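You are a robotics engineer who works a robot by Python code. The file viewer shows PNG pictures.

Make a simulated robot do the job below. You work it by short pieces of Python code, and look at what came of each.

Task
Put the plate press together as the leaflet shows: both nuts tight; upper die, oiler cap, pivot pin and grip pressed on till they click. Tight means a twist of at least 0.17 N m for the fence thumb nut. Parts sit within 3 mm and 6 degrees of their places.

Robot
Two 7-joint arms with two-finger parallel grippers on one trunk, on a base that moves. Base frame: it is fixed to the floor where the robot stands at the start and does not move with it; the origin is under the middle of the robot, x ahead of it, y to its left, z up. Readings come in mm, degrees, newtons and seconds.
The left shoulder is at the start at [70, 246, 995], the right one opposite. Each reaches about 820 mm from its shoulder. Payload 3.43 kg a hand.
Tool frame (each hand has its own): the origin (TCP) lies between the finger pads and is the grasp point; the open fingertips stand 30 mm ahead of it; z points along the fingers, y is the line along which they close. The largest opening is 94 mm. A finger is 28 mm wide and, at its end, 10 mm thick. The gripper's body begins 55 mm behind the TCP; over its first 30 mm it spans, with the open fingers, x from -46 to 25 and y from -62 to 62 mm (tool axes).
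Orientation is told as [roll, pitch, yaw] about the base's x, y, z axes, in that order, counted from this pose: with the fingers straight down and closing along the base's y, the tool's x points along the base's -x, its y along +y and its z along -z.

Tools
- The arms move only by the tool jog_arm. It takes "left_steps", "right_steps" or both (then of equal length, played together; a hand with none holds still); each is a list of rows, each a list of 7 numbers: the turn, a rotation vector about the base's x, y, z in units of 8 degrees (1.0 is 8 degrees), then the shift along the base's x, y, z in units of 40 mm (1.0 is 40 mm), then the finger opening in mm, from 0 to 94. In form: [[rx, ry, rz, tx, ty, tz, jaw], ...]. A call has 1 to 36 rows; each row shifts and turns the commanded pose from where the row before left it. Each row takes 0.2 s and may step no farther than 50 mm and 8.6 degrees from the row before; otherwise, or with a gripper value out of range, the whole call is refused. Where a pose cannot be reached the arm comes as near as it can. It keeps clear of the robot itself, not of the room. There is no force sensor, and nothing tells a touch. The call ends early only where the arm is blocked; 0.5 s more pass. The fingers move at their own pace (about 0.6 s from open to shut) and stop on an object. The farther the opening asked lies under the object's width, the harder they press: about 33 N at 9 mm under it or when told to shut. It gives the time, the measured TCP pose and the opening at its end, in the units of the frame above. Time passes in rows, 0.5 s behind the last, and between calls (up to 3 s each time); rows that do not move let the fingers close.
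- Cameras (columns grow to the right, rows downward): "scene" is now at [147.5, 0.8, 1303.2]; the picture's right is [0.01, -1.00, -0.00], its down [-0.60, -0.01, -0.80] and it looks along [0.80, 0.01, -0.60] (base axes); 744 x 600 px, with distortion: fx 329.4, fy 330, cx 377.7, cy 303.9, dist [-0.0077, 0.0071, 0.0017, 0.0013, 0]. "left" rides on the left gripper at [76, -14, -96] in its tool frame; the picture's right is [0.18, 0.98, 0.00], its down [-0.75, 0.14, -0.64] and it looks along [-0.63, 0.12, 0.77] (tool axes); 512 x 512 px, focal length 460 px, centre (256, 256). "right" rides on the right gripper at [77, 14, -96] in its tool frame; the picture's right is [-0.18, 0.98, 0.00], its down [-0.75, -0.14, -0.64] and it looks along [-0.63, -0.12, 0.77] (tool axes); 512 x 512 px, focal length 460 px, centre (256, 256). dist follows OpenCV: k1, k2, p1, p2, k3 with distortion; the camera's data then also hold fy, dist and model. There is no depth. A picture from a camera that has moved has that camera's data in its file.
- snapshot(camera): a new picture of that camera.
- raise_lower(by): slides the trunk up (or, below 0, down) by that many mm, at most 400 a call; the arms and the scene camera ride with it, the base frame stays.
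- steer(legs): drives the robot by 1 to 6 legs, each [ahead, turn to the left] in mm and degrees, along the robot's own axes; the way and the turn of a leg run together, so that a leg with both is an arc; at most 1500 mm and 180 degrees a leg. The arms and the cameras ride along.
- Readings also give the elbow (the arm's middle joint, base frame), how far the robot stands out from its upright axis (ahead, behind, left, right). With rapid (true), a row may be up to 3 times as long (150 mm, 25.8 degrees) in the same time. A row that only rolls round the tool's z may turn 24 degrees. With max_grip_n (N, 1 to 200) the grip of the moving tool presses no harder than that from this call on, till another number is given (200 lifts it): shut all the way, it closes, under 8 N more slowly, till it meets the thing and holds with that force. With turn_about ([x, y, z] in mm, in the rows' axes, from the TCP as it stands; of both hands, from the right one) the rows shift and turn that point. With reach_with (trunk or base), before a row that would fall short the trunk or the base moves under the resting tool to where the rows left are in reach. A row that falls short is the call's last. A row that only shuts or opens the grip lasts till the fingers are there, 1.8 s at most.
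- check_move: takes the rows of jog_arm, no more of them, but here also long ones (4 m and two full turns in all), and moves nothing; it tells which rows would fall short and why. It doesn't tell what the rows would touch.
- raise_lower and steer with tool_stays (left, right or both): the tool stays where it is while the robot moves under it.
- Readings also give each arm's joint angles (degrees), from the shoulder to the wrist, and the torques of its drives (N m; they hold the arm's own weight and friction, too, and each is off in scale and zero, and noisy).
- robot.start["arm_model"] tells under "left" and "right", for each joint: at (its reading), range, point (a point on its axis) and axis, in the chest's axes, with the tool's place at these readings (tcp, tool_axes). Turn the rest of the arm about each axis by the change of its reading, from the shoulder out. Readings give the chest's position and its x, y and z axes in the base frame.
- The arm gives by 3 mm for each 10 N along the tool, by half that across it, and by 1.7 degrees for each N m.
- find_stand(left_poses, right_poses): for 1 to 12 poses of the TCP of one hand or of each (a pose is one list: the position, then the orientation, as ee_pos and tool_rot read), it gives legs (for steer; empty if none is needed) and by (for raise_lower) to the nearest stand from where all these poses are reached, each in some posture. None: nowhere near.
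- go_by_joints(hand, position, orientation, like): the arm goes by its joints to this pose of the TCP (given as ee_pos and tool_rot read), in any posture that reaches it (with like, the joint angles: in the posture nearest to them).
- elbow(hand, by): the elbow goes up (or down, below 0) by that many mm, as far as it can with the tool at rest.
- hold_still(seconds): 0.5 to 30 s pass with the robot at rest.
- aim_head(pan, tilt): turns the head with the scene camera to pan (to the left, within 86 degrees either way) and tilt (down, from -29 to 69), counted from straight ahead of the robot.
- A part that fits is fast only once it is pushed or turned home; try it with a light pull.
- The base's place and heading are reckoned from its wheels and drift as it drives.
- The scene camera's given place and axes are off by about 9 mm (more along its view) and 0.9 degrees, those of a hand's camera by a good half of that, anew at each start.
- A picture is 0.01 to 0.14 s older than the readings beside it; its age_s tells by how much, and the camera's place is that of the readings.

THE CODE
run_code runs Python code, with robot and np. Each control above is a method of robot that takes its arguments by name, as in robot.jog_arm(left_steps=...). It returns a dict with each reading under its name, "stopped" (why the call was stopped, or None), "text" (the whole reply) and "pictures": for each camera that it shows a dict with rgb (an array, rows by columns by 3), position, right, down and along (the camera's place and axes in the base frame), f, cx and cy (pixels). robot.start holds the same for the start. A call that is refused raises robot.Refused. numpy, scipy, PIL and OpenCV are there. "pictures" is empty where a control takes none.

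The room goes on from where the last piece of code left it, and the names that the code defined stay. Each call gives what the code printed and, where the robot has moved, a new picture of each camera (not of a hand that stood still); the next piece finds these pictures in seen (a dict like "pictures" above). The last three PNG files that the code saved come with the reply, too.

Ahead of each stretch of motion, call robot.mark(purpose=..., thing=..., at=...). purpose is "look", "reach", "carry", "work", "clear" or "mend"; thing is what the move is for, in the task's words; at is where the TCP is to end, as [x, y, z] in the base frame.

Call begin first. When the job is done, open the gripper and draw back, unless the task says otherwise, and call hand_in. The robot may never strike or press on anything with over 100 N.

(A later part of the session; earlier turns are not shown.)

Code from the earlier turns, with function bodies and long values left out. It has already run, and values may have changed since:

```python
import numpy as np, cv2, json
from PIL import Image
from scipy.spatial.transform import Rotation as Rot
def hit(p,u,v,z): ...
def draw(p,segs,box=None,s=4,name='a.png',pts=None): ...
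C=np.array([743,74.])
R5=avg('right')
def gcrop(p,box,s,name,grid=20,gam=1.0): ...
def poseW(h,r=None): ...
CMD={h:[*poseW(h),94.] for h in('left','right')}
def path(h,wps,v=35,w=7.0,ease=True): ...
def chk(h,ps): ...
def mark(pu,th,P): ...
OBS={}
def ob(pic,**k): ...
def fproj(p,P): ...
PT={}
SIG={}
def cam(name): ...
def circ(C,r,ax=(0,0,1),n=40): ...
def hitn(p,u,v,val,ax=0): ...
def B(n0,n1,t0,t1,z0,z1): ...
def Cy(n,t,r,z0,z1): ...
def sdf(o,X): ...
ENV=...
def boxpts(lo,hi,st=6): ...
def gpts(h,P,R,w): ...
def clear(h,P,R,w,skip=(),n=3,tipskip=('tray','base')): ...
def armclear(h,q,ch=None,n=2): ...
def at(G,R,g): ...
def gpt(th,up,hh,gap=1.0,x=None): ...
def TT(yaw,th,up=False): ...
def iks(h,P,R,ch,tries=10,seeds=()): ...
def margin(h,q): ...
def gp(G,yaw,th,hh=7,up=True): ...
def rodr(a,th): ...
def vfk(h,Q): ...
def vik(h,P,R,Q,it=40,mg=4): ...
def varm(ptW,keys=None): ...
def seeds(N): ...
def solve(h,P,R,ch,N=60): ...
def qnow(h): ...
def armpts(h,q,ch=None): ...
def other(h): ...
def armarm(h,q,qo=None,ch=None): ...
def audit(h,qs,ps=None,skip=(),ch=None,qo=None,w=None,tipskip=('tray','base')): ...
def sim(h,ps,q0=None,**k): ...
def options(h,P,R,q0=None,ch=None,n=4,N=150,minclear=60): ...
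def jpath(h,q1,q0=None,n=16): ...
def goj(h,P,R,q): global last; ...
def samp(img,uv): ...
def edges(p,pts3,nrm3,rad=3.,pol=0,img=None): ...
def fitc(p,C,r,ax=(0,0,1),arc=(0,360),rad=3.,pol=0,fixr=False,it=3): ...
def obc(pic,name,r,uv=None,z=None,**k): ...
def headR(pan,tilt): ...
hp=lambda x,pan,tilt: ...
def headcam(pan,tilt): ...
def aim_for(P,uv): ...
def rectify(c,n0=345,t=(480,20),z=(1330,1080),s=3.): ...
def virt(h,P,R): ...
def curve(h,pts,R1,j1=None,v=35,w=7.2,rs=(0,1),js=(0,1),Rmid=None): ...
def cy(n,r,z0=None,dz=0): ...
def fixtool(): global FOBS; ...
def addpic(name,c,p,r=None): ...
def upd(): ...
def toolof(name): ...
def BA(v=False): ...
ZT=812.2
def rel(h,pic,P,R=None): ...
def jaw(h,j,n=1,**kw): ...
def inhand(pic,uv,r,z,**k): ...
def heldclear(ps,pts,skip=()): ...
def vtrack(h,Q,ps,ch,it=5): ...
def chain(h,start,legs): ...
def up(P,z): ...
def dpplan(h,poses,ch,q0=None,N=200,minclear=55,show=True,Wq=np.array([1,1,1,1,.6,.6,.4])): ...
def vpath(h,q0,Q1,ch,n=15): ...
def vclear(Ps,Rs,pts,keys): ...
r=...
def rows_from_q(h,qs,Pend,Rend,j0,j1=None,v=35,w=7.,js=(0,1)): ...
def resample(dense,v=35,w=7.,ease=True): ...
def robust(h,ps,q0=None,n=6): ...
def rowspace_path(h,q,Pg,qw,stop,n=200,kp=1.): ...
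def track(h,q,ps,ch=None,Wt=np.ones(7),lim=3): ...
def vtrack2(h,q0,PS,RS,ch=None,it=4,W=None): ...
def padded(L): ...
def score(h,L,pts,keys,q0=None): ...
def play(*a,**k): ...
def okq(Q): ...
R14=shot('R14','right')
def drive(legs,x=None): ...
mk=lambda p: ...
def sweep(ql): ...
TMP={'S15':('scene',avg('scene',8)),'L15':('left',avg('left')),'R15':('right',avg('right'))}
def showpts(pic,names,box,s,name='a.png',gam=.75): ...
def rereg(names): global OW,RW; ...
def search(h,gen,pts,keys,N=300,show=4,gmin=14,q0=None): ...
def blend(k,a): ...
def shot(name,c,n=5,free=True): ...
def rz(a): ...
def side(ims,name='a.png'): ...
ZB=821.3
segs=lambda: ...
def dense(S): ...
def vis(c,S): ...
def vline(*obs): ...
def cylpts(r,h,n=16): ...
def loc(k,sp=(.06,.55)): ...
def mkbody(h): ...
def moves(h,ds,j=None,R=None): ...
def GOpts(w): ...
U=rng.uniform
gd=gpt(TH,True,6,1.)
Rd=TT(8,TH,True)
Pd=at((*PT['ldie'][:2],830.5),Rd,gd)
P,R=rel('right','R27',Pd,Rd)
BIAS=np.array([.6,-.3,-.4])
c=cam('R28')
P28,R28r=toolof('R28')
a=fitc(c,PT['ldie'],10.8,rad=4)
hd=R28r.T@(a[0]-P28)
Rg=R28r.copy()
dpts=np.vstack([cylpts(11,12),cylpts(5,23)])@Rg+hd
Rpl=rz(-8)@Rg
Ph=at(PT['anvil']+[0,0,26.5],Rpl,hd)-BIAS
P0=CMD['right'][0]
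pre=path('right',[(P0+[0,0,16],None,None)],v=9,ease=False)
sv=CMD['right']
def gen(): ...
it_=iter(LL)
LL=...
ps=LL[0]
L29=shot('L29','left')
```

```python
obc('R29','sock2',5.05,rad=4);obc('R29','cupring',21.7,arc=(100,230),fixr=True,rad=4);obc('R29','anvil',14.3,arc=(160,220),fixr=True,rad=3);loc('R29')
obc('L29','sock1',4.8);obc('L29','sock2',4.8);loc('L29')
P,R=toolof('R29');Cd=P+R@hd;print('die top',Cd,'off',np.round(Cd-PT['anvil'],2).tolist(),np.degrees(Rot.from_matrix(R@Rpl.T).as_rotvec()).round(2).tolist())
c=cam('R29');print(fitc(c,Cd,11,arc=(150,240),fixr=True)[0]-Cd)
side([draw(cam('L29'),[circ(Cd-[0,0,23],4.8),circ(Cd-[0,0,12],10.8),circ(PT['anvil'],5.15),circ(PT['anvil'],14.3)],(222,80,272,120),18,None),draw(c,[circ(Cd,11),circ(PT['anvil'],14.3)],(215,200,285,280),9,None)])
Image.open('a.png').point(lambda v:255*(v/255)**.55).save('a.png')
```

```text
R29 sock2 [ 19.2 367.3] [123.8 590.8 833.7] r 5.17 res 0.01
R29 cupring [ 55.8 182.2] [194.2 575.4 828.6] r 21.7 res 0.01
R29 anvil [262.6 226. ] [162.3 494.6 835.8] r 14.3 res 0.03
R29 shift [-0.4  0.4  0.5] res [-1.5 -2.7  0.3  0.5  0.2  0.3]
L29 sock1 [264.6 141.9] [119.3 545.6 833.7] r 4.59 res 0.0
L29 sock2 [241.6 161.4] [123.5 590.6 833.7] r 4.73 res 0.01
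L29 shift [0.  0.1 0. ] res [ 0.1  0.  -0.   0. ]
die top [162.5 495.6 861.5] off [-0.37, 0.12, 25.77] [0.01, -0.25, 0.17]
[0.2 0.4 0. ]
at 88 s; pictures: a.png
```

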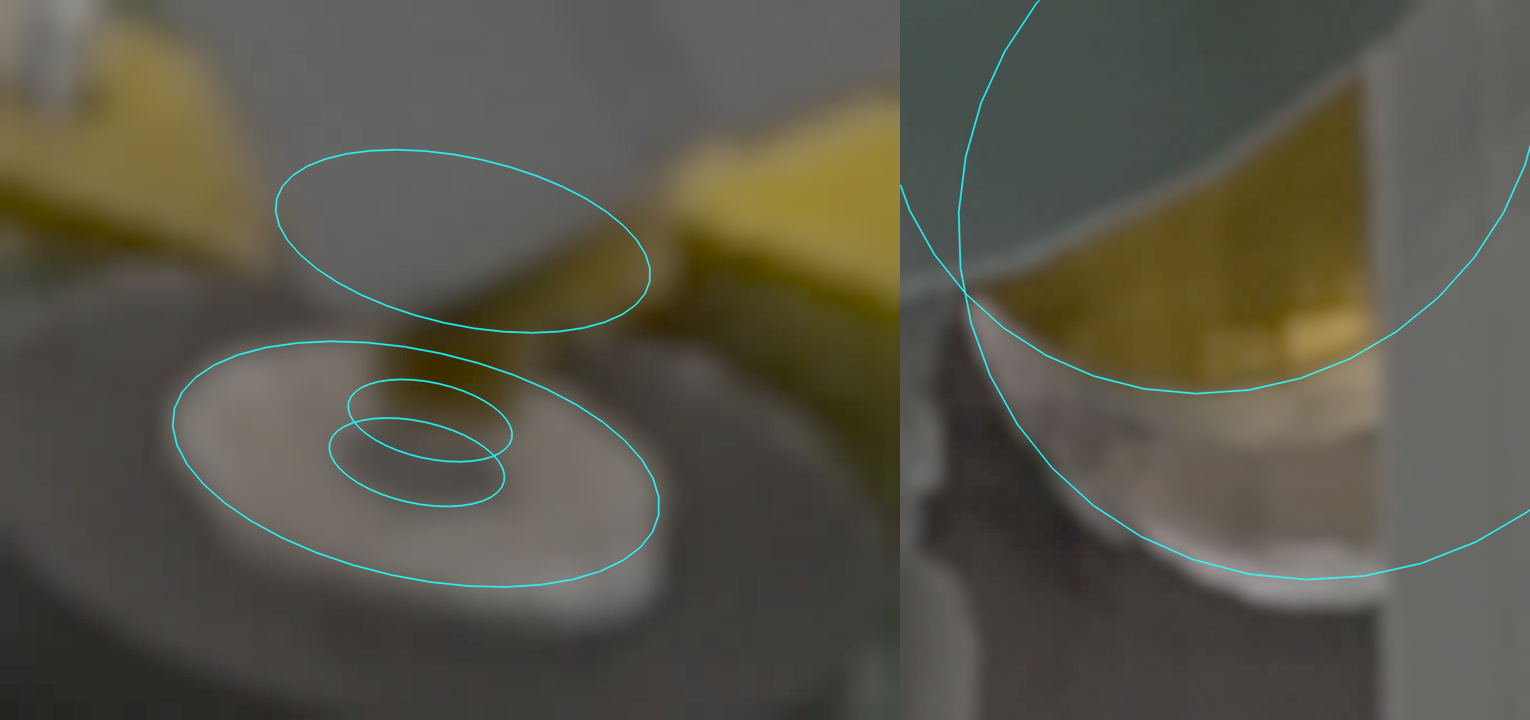

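```python
del OBS['anvil']['R29']
play(right=moves('right',[(.5,-.1,-1.5),(.5,-.1,-3.5),(.5,-.1,-6.5),(.5,-.1,-10),(.5,-.1,-13.3)]))
R30=shot('R30','right');L30=shot('L30','left')
side([gcrop(R30,(170,120,330,310),4,None,20,.55),gcrop(L30,(210,70,290,135),11,None,20,.55)])
```

```text
["right joints allow a turn about the tool's z of: [160.0, -80.0]"]
right P [149.5 495.5 870.4] err [-0.4 -0.   0.8] rot err [ 0.  -0.3  0. ] jaw 20.4 elbow [   2.2  263.5 1240.9] q [91.0, 2.3, 43.4, 102.2, 1.9, 76.7, 108.3]
at 89 s; pictures: scene, right, a.png
```

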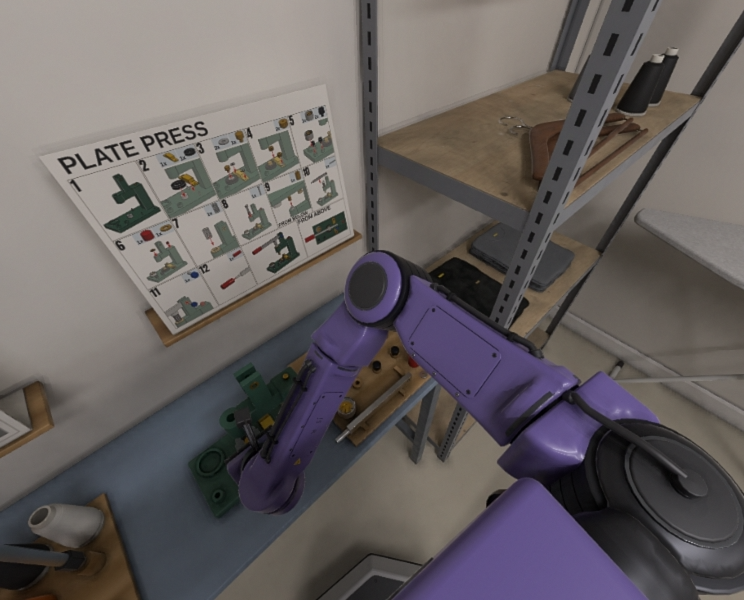

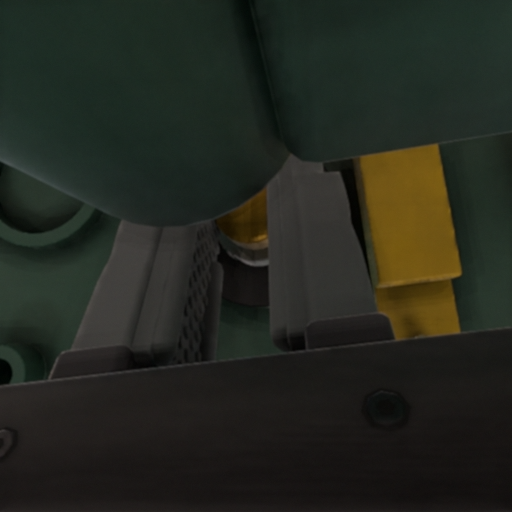

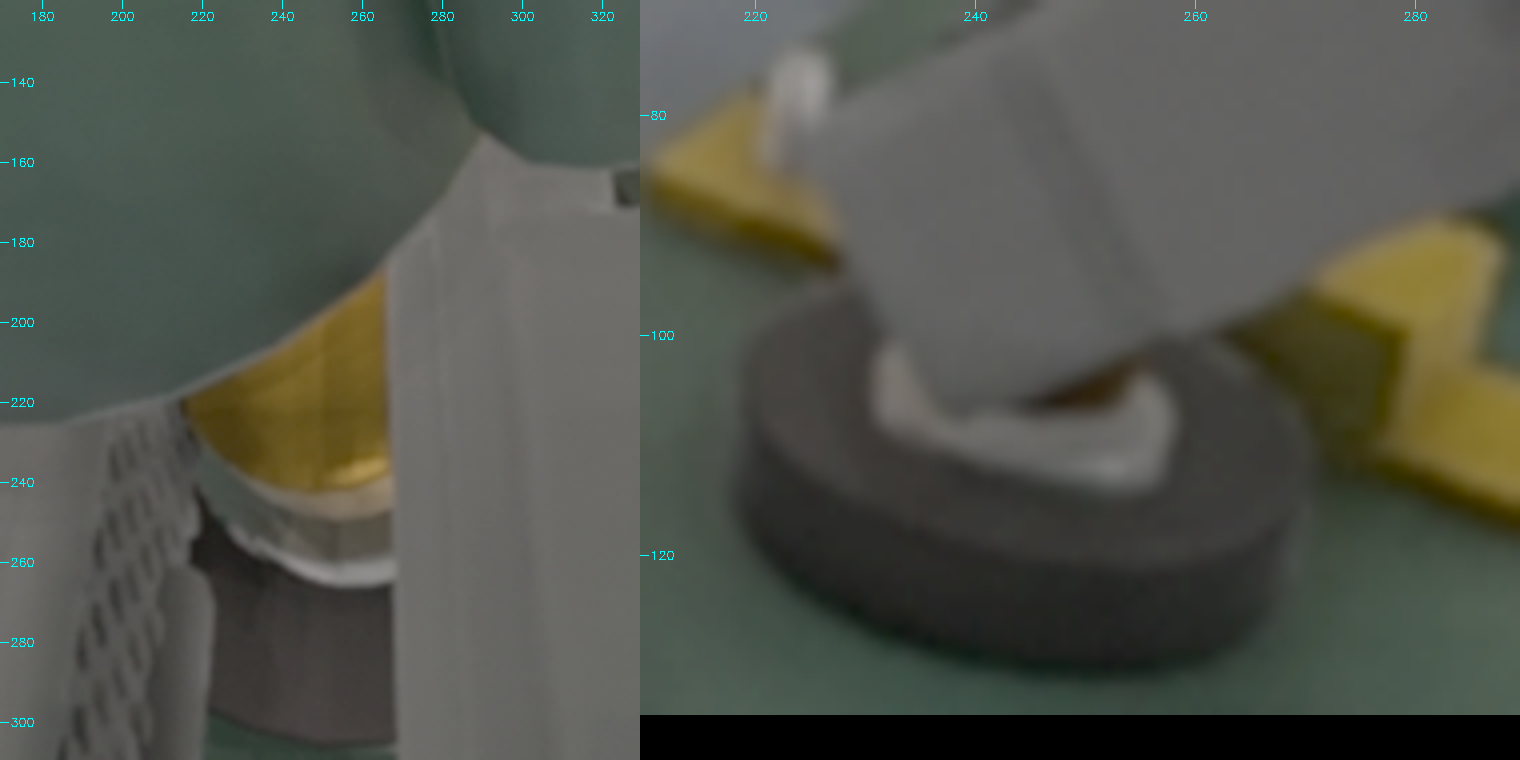

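```python
ENV['ldieP']=Cy(*PT['anvil'][:2],11,ZB,848.5)
def corner(th,ahead=0.,up=True):
    "tool point on the floor, 'ahead' of the fingers' lowest corner"
    s,c=np.sin(np.radians(th)),np.cos(np.radians(th));return np.array([-14+ahead*c,0,29.2+ahead*s])
for th in(25,30,35,40):
    R=TT(0,th,True);P=at((*PT['studF'][:2],ZB+5),R,corner(th));print(th,'stud',clear('right',P,R,26,('studF','fenceP')),clear('right',P+[0,0,16],R,21,('studF','fenceP'),2))
for yaw in(0,15,30):
    R=TT(yaw,35,True);P=at((*PT['washerA'][:2],ZT),R,corner(35));print(yaw,'pick',clear('right',P,R,30,('bench',)))
```

```text
25 stud [(-15.5, 'clevis'), (-0.7, 'arm'), (1.0, 'fenceB*')] [(-15.5, 'clevis'), (11.2, 'fenceB*')]
30 stud [(-3.3, 'clevis'), (1.0, 'fenceB*'), (5.9, 'arm')] [(-3.3, 'clevis'), (12.6, 'fenceB*')]
35 stud [(1.5, 'fenceB*'), (8.6, 'ringP*'), (11.3, 'clevis')] [(11.3, 'clevis'), (14.0, 'fenceB*')]
40 stud [(3.1, 'fenceB*'), (10.6, 'ringP*'), (19.4, 'anvil*')] [(15.0, 'fenceB*'), (22.2, 'col*')]
0 pick [(4.4, 'col'), (20.4, 'cap*'), (25.5, 'seat*')]
15 pick [(17.9, 'col'), (22.9, 'seat*'), (26.0, 'cap*')]
30 pick [(18.8, 'seat*'), (27.0, 'col'), (31.7, 'cap*')]
at 89 s; pictures: none, as the robot has not moved
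```

```python
THW=38;Rw=TT(12,THW,True);Pw=at((*PT['washerA'][:2],ZT),Rw,corner(THW,.3))
P0,R0,_=CMD['right']
mark('clear','lower die',P0+[-30,0,20]);jaw('right',28)
def gen(): return curve('right',[P0+[-14,0,14],(U(70,95),U(450,480),U(895,910)),(U(60,90),U(320,360),U(905,925)),(U(160,190),U(280,300),U(900,915)),Pw+[-3,0,35],Pw+[0,0,14]],Rw,30,rs=(.15,.8))
LL=search('right',gen,GOpts(30),['cup','col','clevis','arm','studF','seat','cap'],N=60,gmin=15,show=2)
ps=LL[0];ps.insert(-1,ps[-2]);sim('right',ps,skip=('ldieP','anvil','ringP'));chk('right',ps)
mark('reach','washer',Pw)
play(right=ps)
R31=shot('R31','right');L31=shot('L31','left')
side([showpts('R31',['washerA','nutA','cap','seat'],(100,50,512,370),2.4,None),gcrop(L31,(210,70,290,135),7,None,20,.55)])
```

```text
["right joints allow a turn about the tool's z of: [160.0, -80.0]"]
right P [149.7 495.7 870. ] err [-0.3  0.2  0.4] rot err [ 0.  -0.3  0. ] jaw 28.5 elbow [   3.1  264.6 1238. ] q [90.9, 2.2, 43.4, 102.1, 1.9, 76.7, 108.3]
3 13 {'err': 0, 'mg': 13, 'step': 11, 'arm': 90, 'grip': 16, 'n': 13, 'q': [101, 21, 28, 92, 11, 23, 112]} min|q6| 23
2 13 {'err': 0, 'mg': 14, 'step': 10, 'arm': 90, 'grip': 15, 'n': 13, 'q': [101, 22, 28, 92, 11, 23, 112]} min|q6| 23
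 arm [(41, 'col', 13), (55, 'oiler', 13), (81, 'arm', 13)] grip [(15.4, 'col', 11), (20.7, 'boss*', 0), (22.5, 'fenceB*', 0), (25.4, 'arm*', 0)] arms 228 jmargin 13 end q [101, 21, 28, 92, 11, 23, 112]
every row is in reach
["right joints allow a turn about the tool's z of: [170.0, -160.0]"]
right P [237.4 305.6 857.3] err [ 1.   0.5 -0.5] rot err [ 0. -0.  0.] jaw 29.3 elbow [ -31.7  165.1 1282.7] q [101.4, 21.5, 27.6, 91.7, 10.7, 23.3, 112.6]
at 93 s; pictures: scene, right, a.png
```

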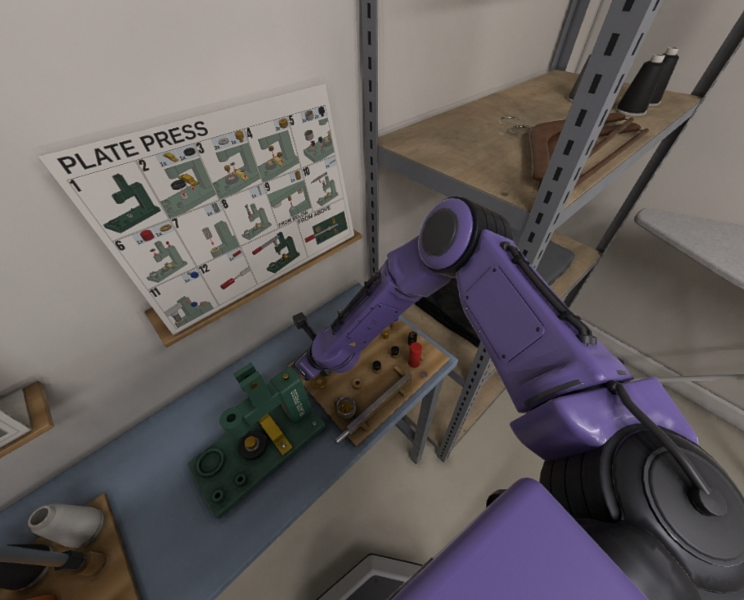

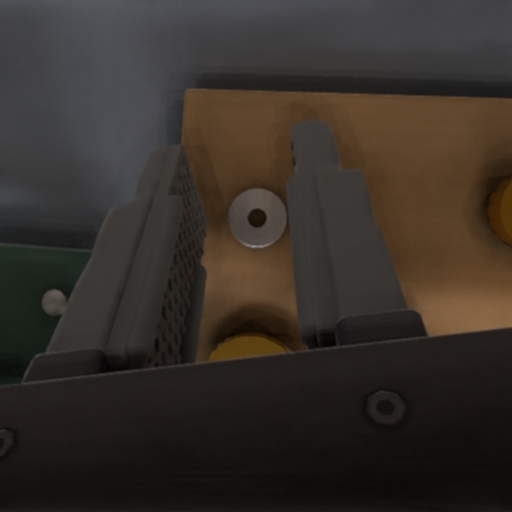

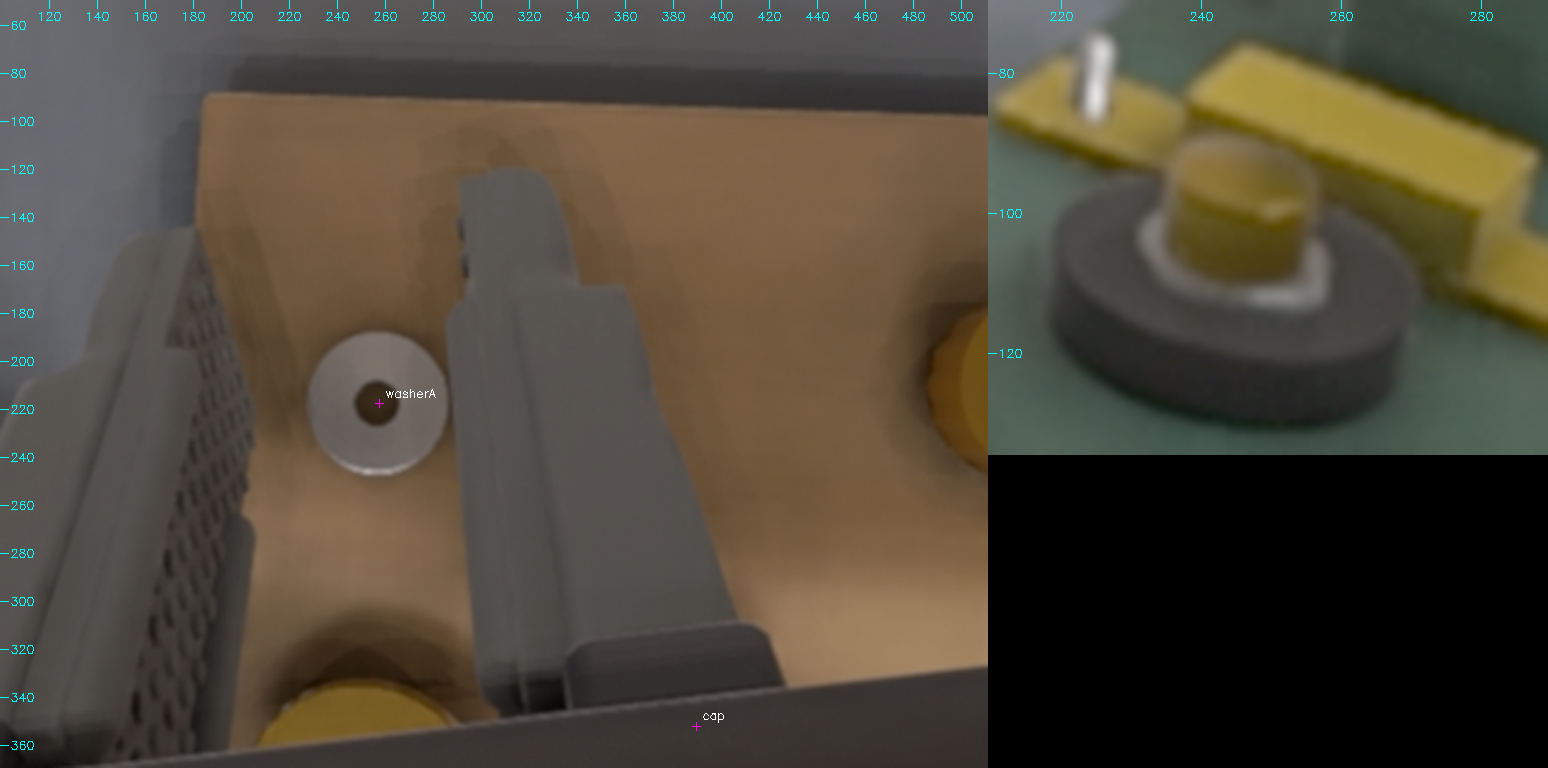

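```python
obc('R31','washerA',3.2,(256.7,217.3));c=cam('R31');print(fitc(c,PT['washerA'],10.1))
side([gcrop(R31,(170,75,200,105),12,None,10,.7),gcrop(TMP['R15'][1],(480,242,510,272),12,None,10,.7),gcrop(R14,(427,188,457,218),12,None,10,.7),gcrop(R5,(237,196,267,226),12,None,10,.7)])
ob('R31',trayBL=(185,88.5));ob('R15',trayBL=(495.2,256.5));ob('R14',trayBL=(441.7,201.7));ob('R5',trayBL=(251.8,211));BA();print(PT['trayBL'],PT['washerA'],toolof('R31')[0],CMD['right'][0])
```

```text
R31 washerA [256.7 217.6] [243.6 307.  813.6] r 3.19 res 0.0
(array([243.5, 307. , 813.6]), np.float64(10.13292696661829), 0.06885181328148413)
scene [1.17, 0.05, 0.3, 3.8, -6.35, 14.21] [0.11, 0.11, 0.08, 1.36, 1.18, 0.92]
left [-0.13, 0.05, -0.21, 1.22, 1.6, 0.25] [0.1, 0.11, 0.12, 0.35, 0.47, 0.7]
right [0.11, -0.4, -0.14, 4.58, 3.38, 10.07] [0.09, 0.07, 0.07, 0.24, 0.41, 0.57]
finger [-0.2  0.6 -1.2] cost 52.6
outliers [('R5', 'peg1', array([-0.7,  1.9])), ('fR6', 'finger', array([ 0.2, -2.2]))]
[287.1 334.8 811.4] [243.6 306.6 813.5] [237.2 304.4 857.5] [236.4 305.1 857.8]
at 93 s; pictures: a.png
```

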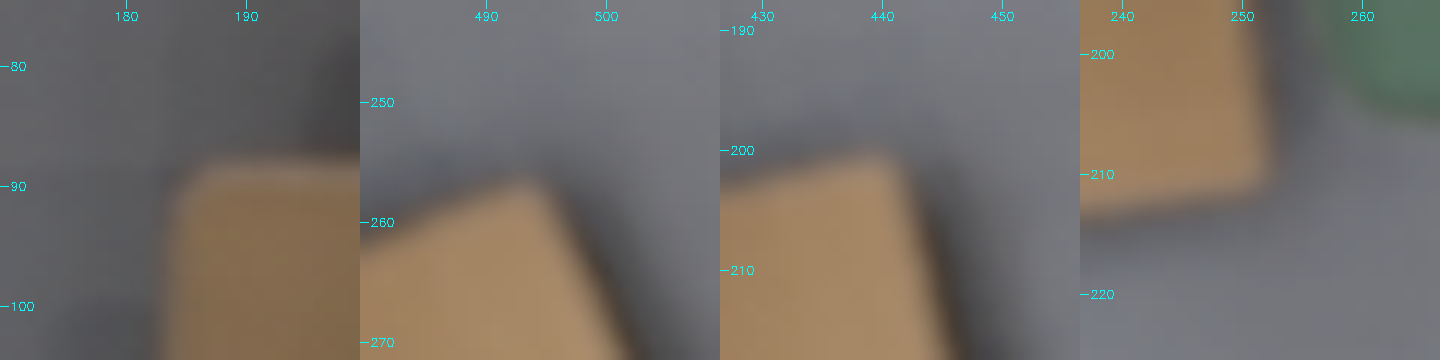

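```python
ZT=811.8
Pw=at((*PT['washerA'][:2],ZT-1.3),Rw,corner(THW,.3));P,R=rel('right','R31',Pw,Rw);P=(P+Pw-BIAS)/2;print(Pw,P)
play(right=path('right',[(P,Rw,27)],v=6)+[(P,Rw,27),(P,Rw,0)])
R32=shot('R32','right',free=False);gcrop(R32,(180,130,330,280),7,'a.png',20,.6)
```

```text
[236.5 305.1 842.1] [235.8 305.6 842.5]
["right joints allow a turn about the tool's z of: [170.0, -160.0]"]
right P [235.5 304.8 844.1] err [-0.3 -0.8  1.6] rot err [-0.  -0.3 -0. ] jaw 17.2 elbow [ -28.2  161.8 1269.6] q [98.4, 21.7, 28.9, 89.8, 8.7, 24.1, 112.5]
at 95 s; pictures: scene, right, a.png
```

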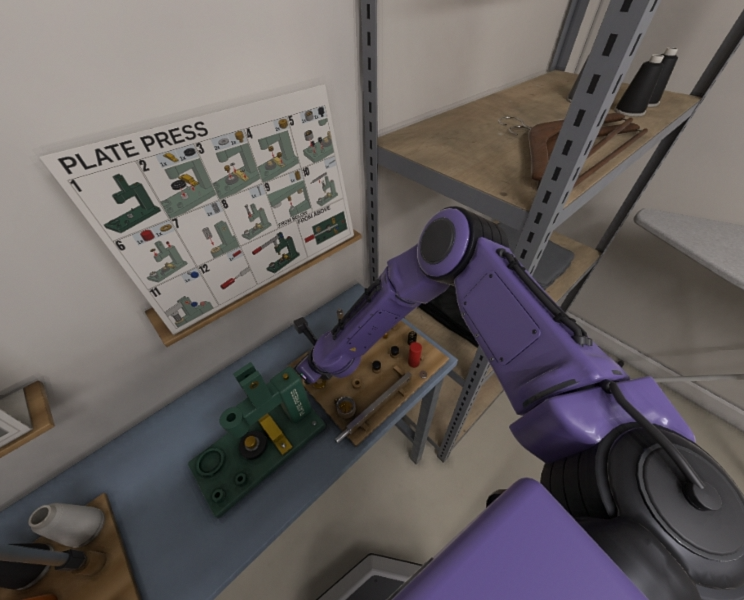

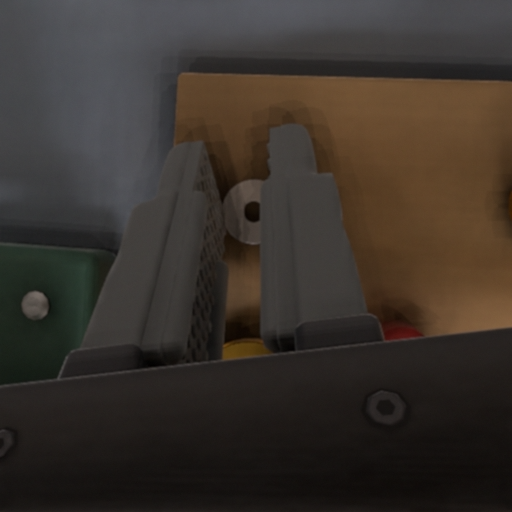

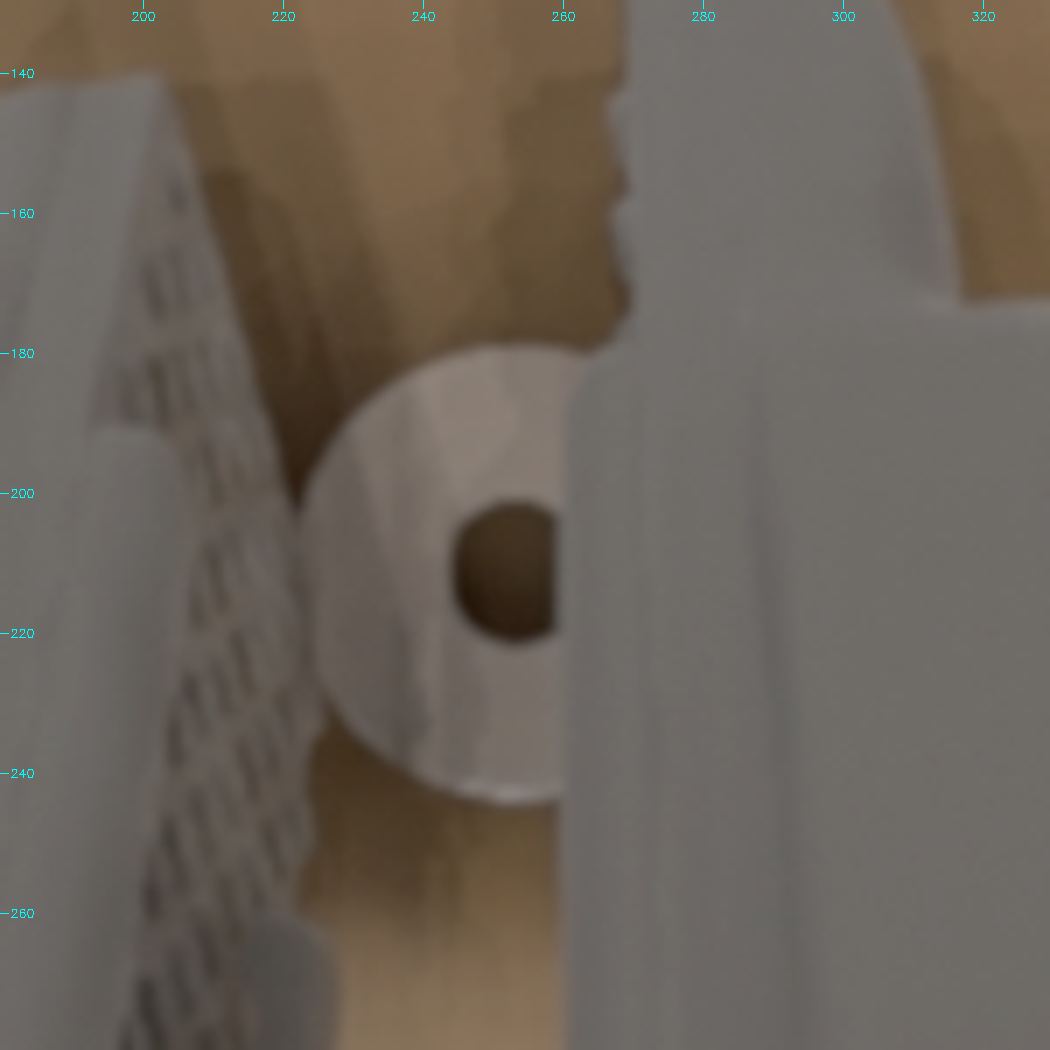

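```python
mark('carry','washer',[110,450,860])
play(right=moves('right',[(0,0,2),(0,0,6),(-1,-1,16),(-6,-4,36)]))
R33=shot('R33','right');side([gcrop(R32,(200,160,300,260),7,None,20,.6),gcrop(R33,(200,160,300,260),7,None,20,.6)])
```

```text
["right joints allow a turn about the tool's z of: [170.0, -170.0]"]
right P [229.2 300.6 879.7] err [-0.6 -1.   1.2] rot err [ 0.  -0.1 -0.1] jaw 17.2 elbow [ -32.3  157.7 1306.6] q [106.6, 22.4, 25.6, 96.7, 11.0, 23.6, 113.5]
at 96 s; pictures: scene, right, a.png
```

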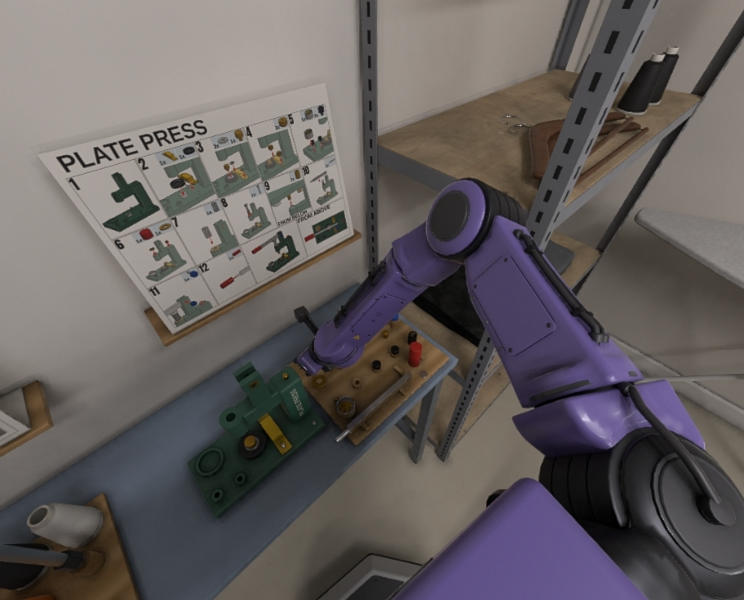

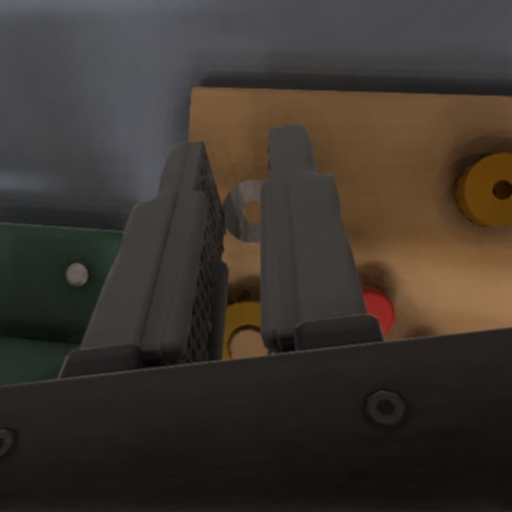

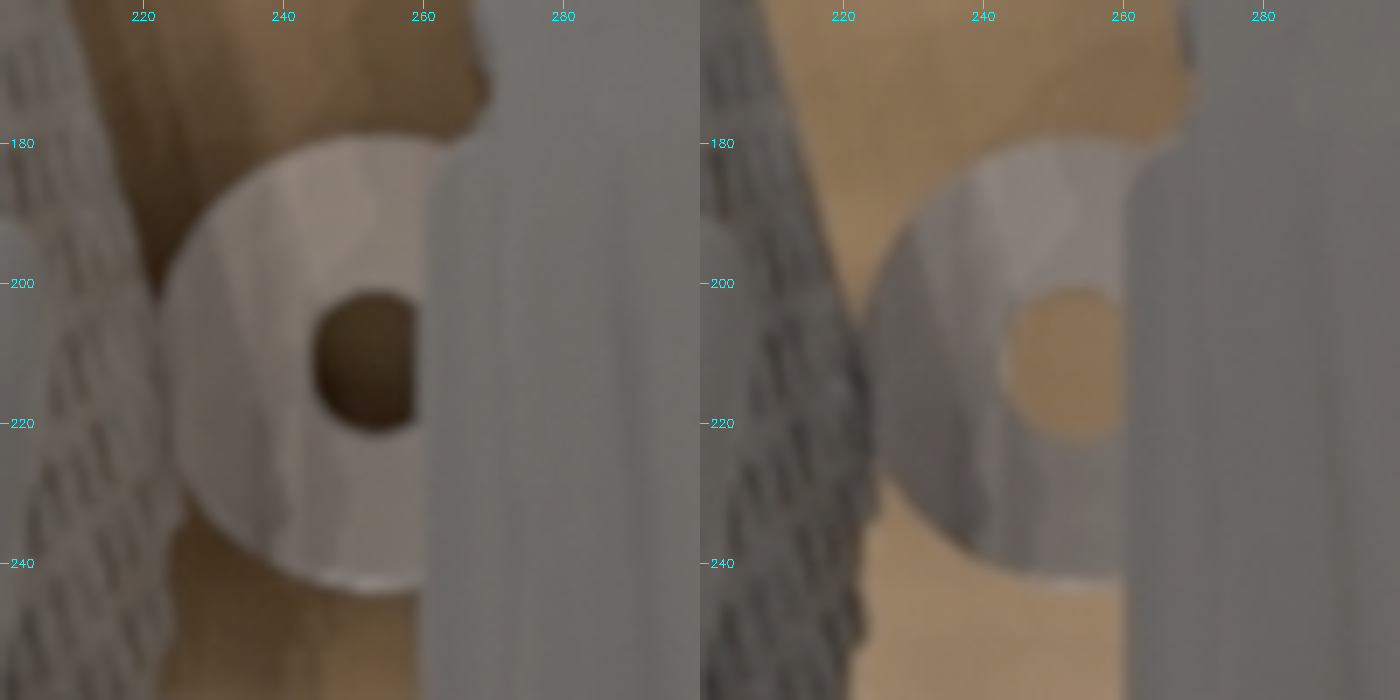

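```python
def inhand_r(pic,uv,r,arc,z0,**k):
    "centre of a level circle of known radius, in the tool frame"
    c=cam(pic);P,R=toolof(pic);C,rr,e=fitc(c,hit(c,*uv,z0),r,arc=arc,**k);C=c['position']+(C-c['position'])*r/rr
    return R.T@(C-P),C,e
P33,R33r=toolof('R33');hw,Cw,e=inhand_r('R33',(253.5,211),10.13,(5,195),P33[2]-30);print(hw,Cw,e,inhand_r('R32',(253.5,211),10.13,(5,195),813.5))
Rg=R33r.copy();Rpl=rz(-12)@Rg;Ph=at(PT['studF']+[0,0,4.7],Rpl,hw)-BIAS;print(Ph,clear('right',Ph,Rpl,18,('studF',)))
wpts=cylpts(10.2,1.7)@Rg+hw
def gen(): return curve('right',[(U(150,180),U(280,300),U(900,915)),(U(60,85),U(330,370),U(895,910)),(U(80,95),U(425,445),U(885,895)),Ph+[-3,0,4],Ph],Rpl,rs=(.2,.9),v=30)
LL=search('right',gen,GOpts(18),['cup','col','clevis','arm','seat','cap'],N=50,gmin=15,show=2)
ps=LL[0];ps.insert(-1,ps[-2]);sim('right',ps,w=18,skip=('studF',));heldclear(ps,wpts);chk('right',ps)
play(right=ps)
R34=shot('R34','right');L34=shot('L34','left')
side([showpts('R34',['anvil','studF','sock1','bolt'],(0,0,512,370),1.6,None,.55),gcrop(R34,(228,186,278,236),13,None,10,.55)])
```

```text
[-14.6  -0.7  32.3] [237.7 302.5 844.4] 0.1345192707580388 (array([-12.4,  -0.1,  28.8]), array([243.9, 306.2, 813.5]), 0.14521510119437805)
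[107.6 449.2 876.9] [(18.2, 'fenceB*'), (19.0, 'fenceP*'), (22.7, 'clevis')]
0 11 {'err': 0, 'mg': 17, 'step': 7, 'arm': 98, 'grip': 16, 'n': 11, 'q': [100, 8, 39, 114, 12, 68, 111]} min|q6| 27
22 11 {'err': 0, 'mg': 15, 'step': 8, 'arm': 98, 'grip': 18, 'n': 11, 'q': [101, 7, 39, 114, 13, 68, 112]} min|q6| 26
 arm [(74, 'col', 0), (88, 'oiler', 0), (98, 'clevis', 11)] grip [(16.3, 'col', 0), (18.1, 'col*', 4), (18.2, 'fenceB*', 11), (19.0, 'fenceP*', 11)] arms 270 jmargin 17 end q [100, 8, 39, 114, 12, 68, 111]
 held [(7.7, 'studF', 11), (10.7, 'fenceB', 11), (15.1, 'fenceP', 11), (19.7, 'base', 11)]
every row is in reach
["right joints allow a turn about the tool's z of: [170.0, -80.0]"]
right P [109.6 450.2 877.2] err [2.  1.  0.3] rot err [-0.2 -0.1  0. ] jaw 17.2 elbow [  -3.8  233.9 1283.6] q [99.8, 7.6, 39.0, 114.0, 11.9, 68.4, 111.3]
at 99 s; pictures: scene, right, a.png
```

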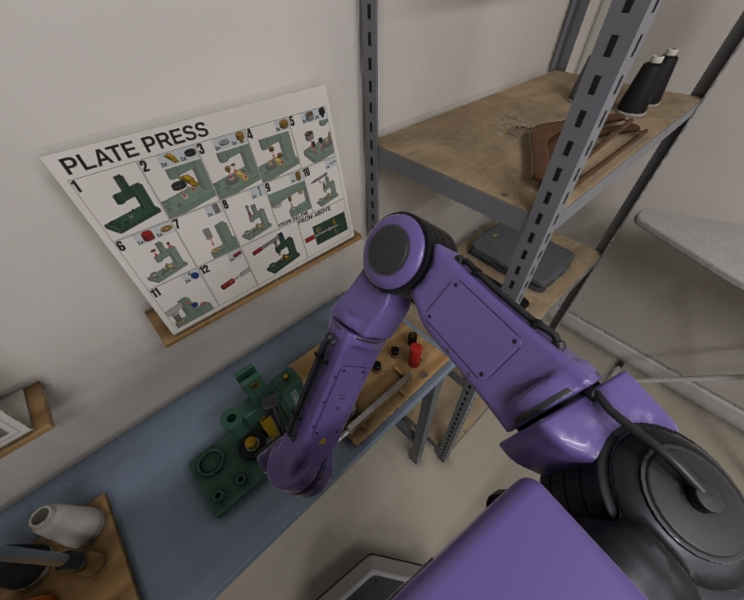

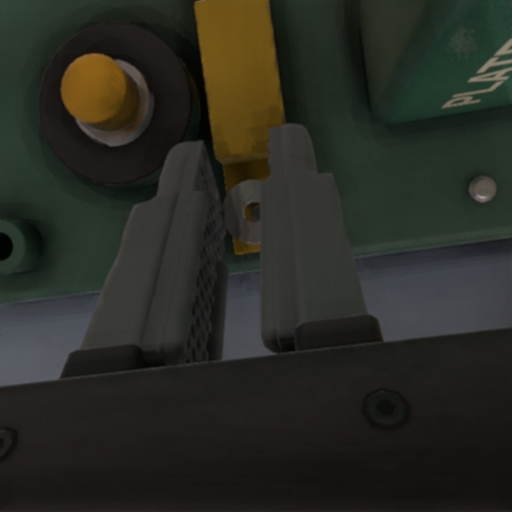

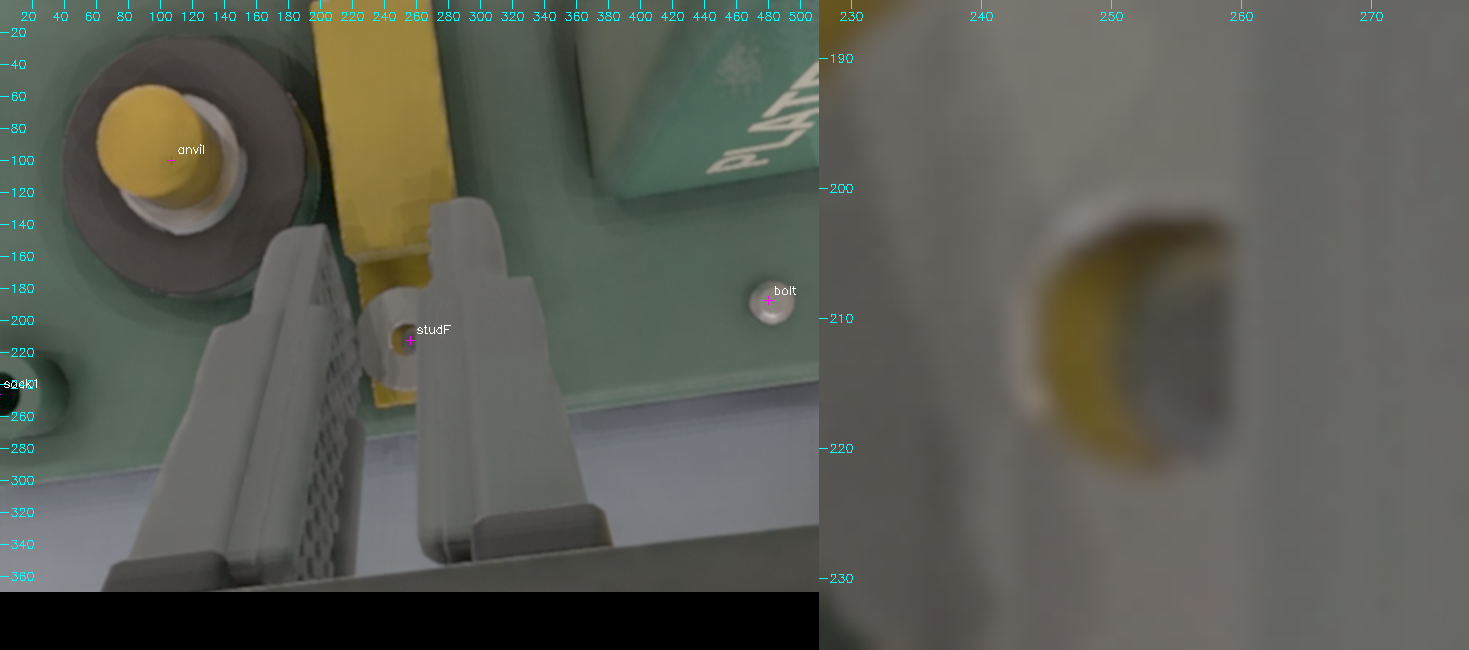

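```python
import inspect
for n in ['studF','studFb','bolt','sock1','fh1','fh2','fb1','fb2','fb3','fb4','ldie']:
    print(n,PT[n].round(1),list(OBS[n].keys())[-6:])
showpts('R34',['studF','studFb','bolt','sock1','fh1','fh2','fb1','fb2','fb3','fb4','ldie','sock2'],(0,0,512,512),2,'a.png')
gcrop(cam('R34'),(200,160,310,270),8,'b.png',10,.7)
gcrop(cam('L34'),(0,0,512,512),2,'c.png',20,.7)
```

```text
studF [116.7 449.6 837.4] ['R5', 'L9', 'S8', 'L15', 'R17']
studFb [116.7 449.6 821.7] ['L9', 'S8', 'R5', 'L15']
bolt [114.5 373.6 823.2] ['R5', 'S6', 'S8', 'L9', 'R17', 'R16']
sock1 [119.1 545.7 833.6] ['L15', 'R17', 'L21', 'L24', 'L26', 'L29']
fh1 [167.8 222.8 816.8] ['R6', 'R5', 'S5', 'R7', 'S8', 'R10']
fh2 [161.1 131.  816.8] ['R6', 'R5', 'S5', 'R7', 'S8', 'R10']
fb1 [154.6 204.  828.4] ['R6', 'R5', 'S5', 'R7', 'R10']
fb2 [178.1 201.8 829. ] ['R6', 'R5', 'S5', 'R7', 'R10']
fb3 [150.8 152.2 828.9] ['R6', 'R5', 'S5', 'R7']
fb4 [174.1 150.1 830.1] ['R6', 'R5', 'S5', 'R7']
ldie [122.6 240.6 835.5] ['R6', 'R5', 'S5', 'R7', 'S8', 'R27']
at 99 s; pictures: a.png, b.png, c.png
```

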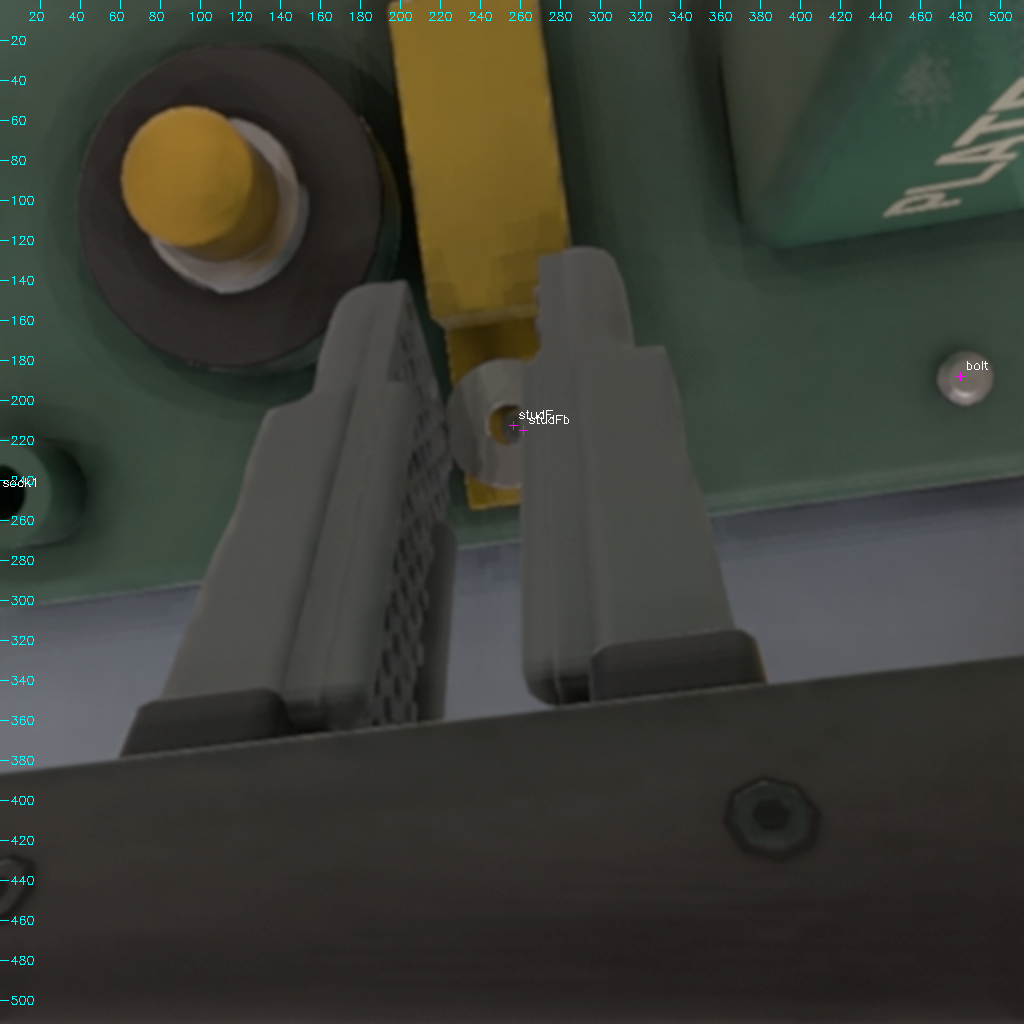

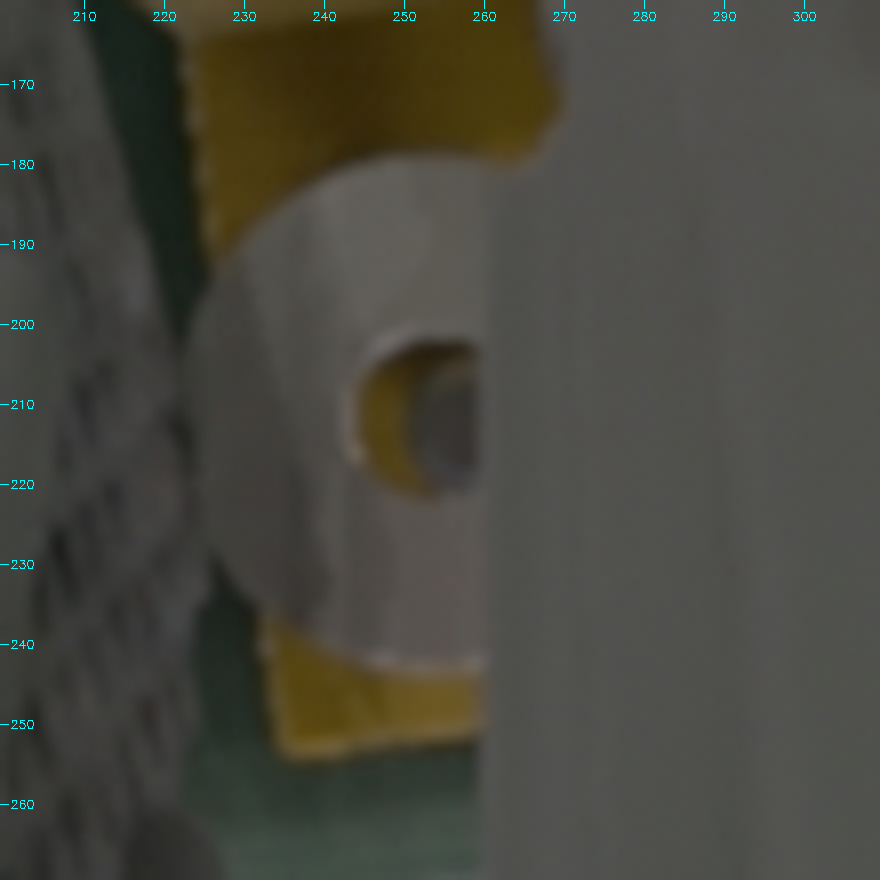

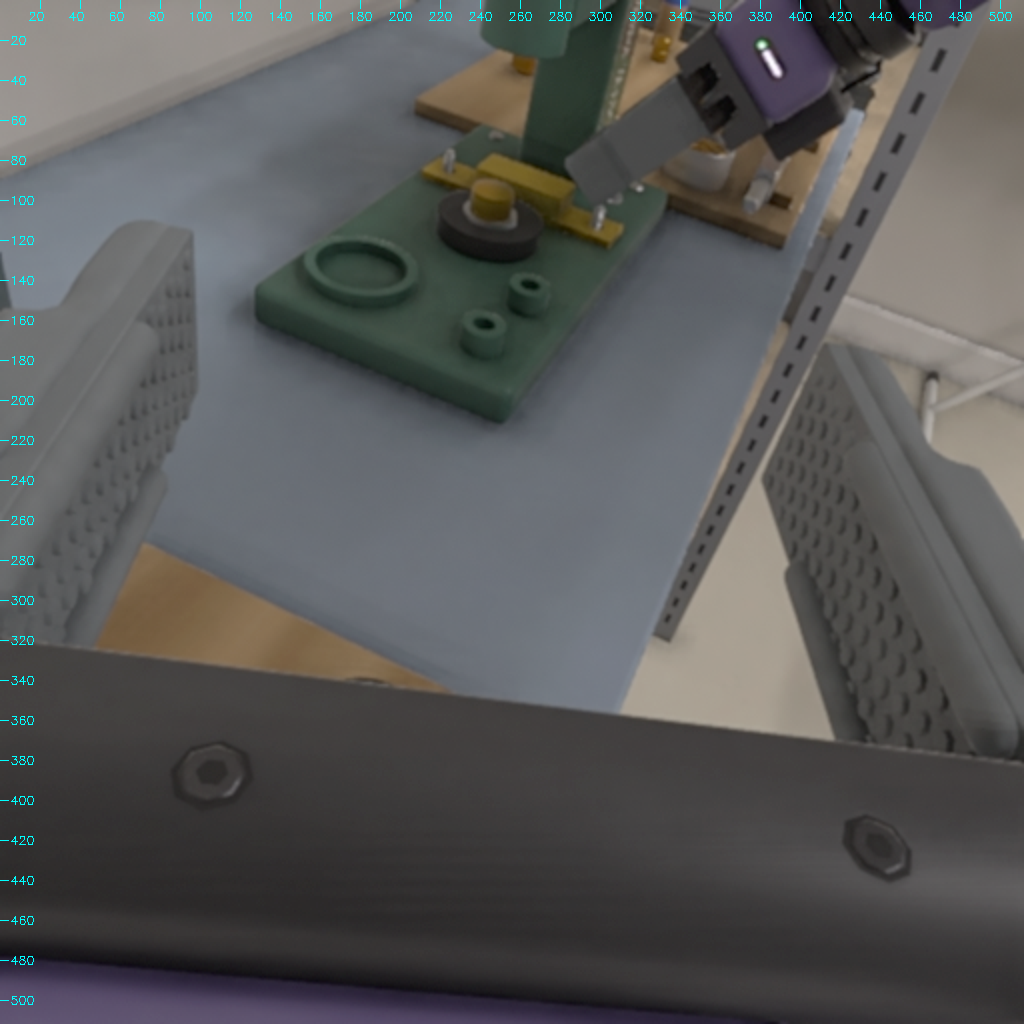

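```python
c=cam('R34')
print(toolof('R34')[0], c['position'])
obc('R34','bolt',4.6,uv=(482,189))
PT['ldieP']=np.array([162.8,495.6,848.5])
C,r,e=fitc(c,hit(c,94,88,848.5),9.3);print('ldie',C,r,e)
C,r,e=fitc(c,hit(c,119,104,835),25);print('ring',C,r,e)
C,r,e=fitc(c,hit(c,260.5,213.5,836.5),3,arc=(40,140),fixr=True,rad=1.5);print('stud',C,r,e,fproj(c,C))
hw=np.array([-12.4,-.1,28.8]);P,R=toolof('R34');print('washer',P+R@hw,fproj(c,P+R@hw))
C,r,e=fitc(c,P+R@hw,10.1,arc=(-5,185));print('wash',C,r,e,fproj(c,C))
C,r,e=fitc(c,P+R@hw,3.2,arc=(-5,185),rad=1.5);print('hole',C,r,e,fproj(c,C))
print(R@[0,0,1])
```

```text
[108.2 449.5 876.9] [105.  433.4 989.6]
R34 bolt [482.2 188.5] [114.1 372.8 823.2] r 4.45 res 0.08
Traceback (most recent call last):
  File "code113", line 5, in <module>
    C,r,e=fitc(c,hit(c,94,88,848.5),9.3);print('ldie',C,r,e)
          ~~~~^^^^^^^^^^^^^^^^^^^^^^^^^^
  File "code31", line 22, in fitc
    s=least_squares(lambda x:np.r_[f(x),x[2]*1e-3],np.zeros(3),loss='cauchy',f_scale=.35);C=C+s.x[0]*u+s.x[1]*v;r=r+(0 if fixr else s.x[2])
ValueError: Residuals are not finite in the initial point.
at 99 s; pictures: none, as the robot has not moved
```

```python
def tf(lbl,*a,**k):
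    try:
        C,r,e=fitc(*a,**k);print(lbl,C.round(2),round(r,2),round(e,2),fproj(a[0],C)[0].round(1));return C,r
    except Exception as ex: print(lbl,'fail',ex)
tf('ldie',c,hit(c,94,88,848.5),10)
tf('ring',c,hit(c,119,104,835),25)
tf('stud',c,hit(c,260.5,213.5,836.5),3,arc=(40,140),fixr=True,rad=1.5)
hw=np.array([-12.4,-.1,28.8]);P,R=toolof('R34');print('washer',P+R@hw,fproj(c,P+R@hw))
tf('wash',c,P+R@hw,10.1,arc=(-5,185))
tf('hole',c,P+R@hw,3.2,arc=(-5,185),rad=1.5)
print(R@[0,0,1])
```

```text
ldie [162.7 494.5 848.5] 10.91 0.09 [92.7 87.7]
ring [161.4 492.2 835. ] 25.51 0.1 [117.7 103.1]
stud [116.5 448.8 836.5] 3 0.03 [258.8 212.5]
washer [116.4 449.5 846.6] [[253.2 211.3]]
wash [116.3 449.4 846.6] 10.15 0.15 [253.4 211.5]
hole [116.1 449.3 846.6] 3.11 0.09 [254.  211.9]
[ 0.6 -0.  -0.8]
at 99 s; pictures: none, as the robot has not moved
```

```python
mark('carry','washer',CMD['right'][0]+[.25,-.55,-15])
r=play(right=moves('right',[(.25,-.55,-4),(.25,-.55,-6.5)]));print(r['stopped'],poseW('right')[0])
shot('R35','right');c=cam('R35')
P,R=toolof('R35');print(P)
tf('bolt',c,PT['bolt'],4.5);tf('ldie',c,PT['ldieP'],10.9)
tf('wash',c,P+R@hw,10.1,arc=(-5,185))
tf('hole',c,P+R@hw,3.2,arc=(-5,185),rad=1.5)
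gcrop(c,(200,160,310,270),8,'b.png',10,.7)
```

```text
["right joints allow a turn about the tool's z of: [170.0, -80.0]"]
right P [108.8 447.4 871.2] err [ 0.9 -1.3  0.8] rot err [-0.2 -0.1  0.1] jaw 17.2 elbow [  -1.9  233.1 1277.3] q [98.9, 7.5, 38.6, 113.3, 11.1, 68.3, 111.6]
None [108.8 447.4 871.2]
[108.5 448.2 870.6]
bolt [114.4 372.9 823.2] 4.45 0.13 [484.8 187.1]
ldie [162.8 494.4 848.5] 10.9 0.11 [79.8 82.2]
wash [116.6 448.1 840.4] 10.18 0.08 [253.5 211.5]
hole [116.4 447.9 840.4] 3.29 0.1 [254.4 212.1]
at 100 s; pictures: scene, right, b.png
```

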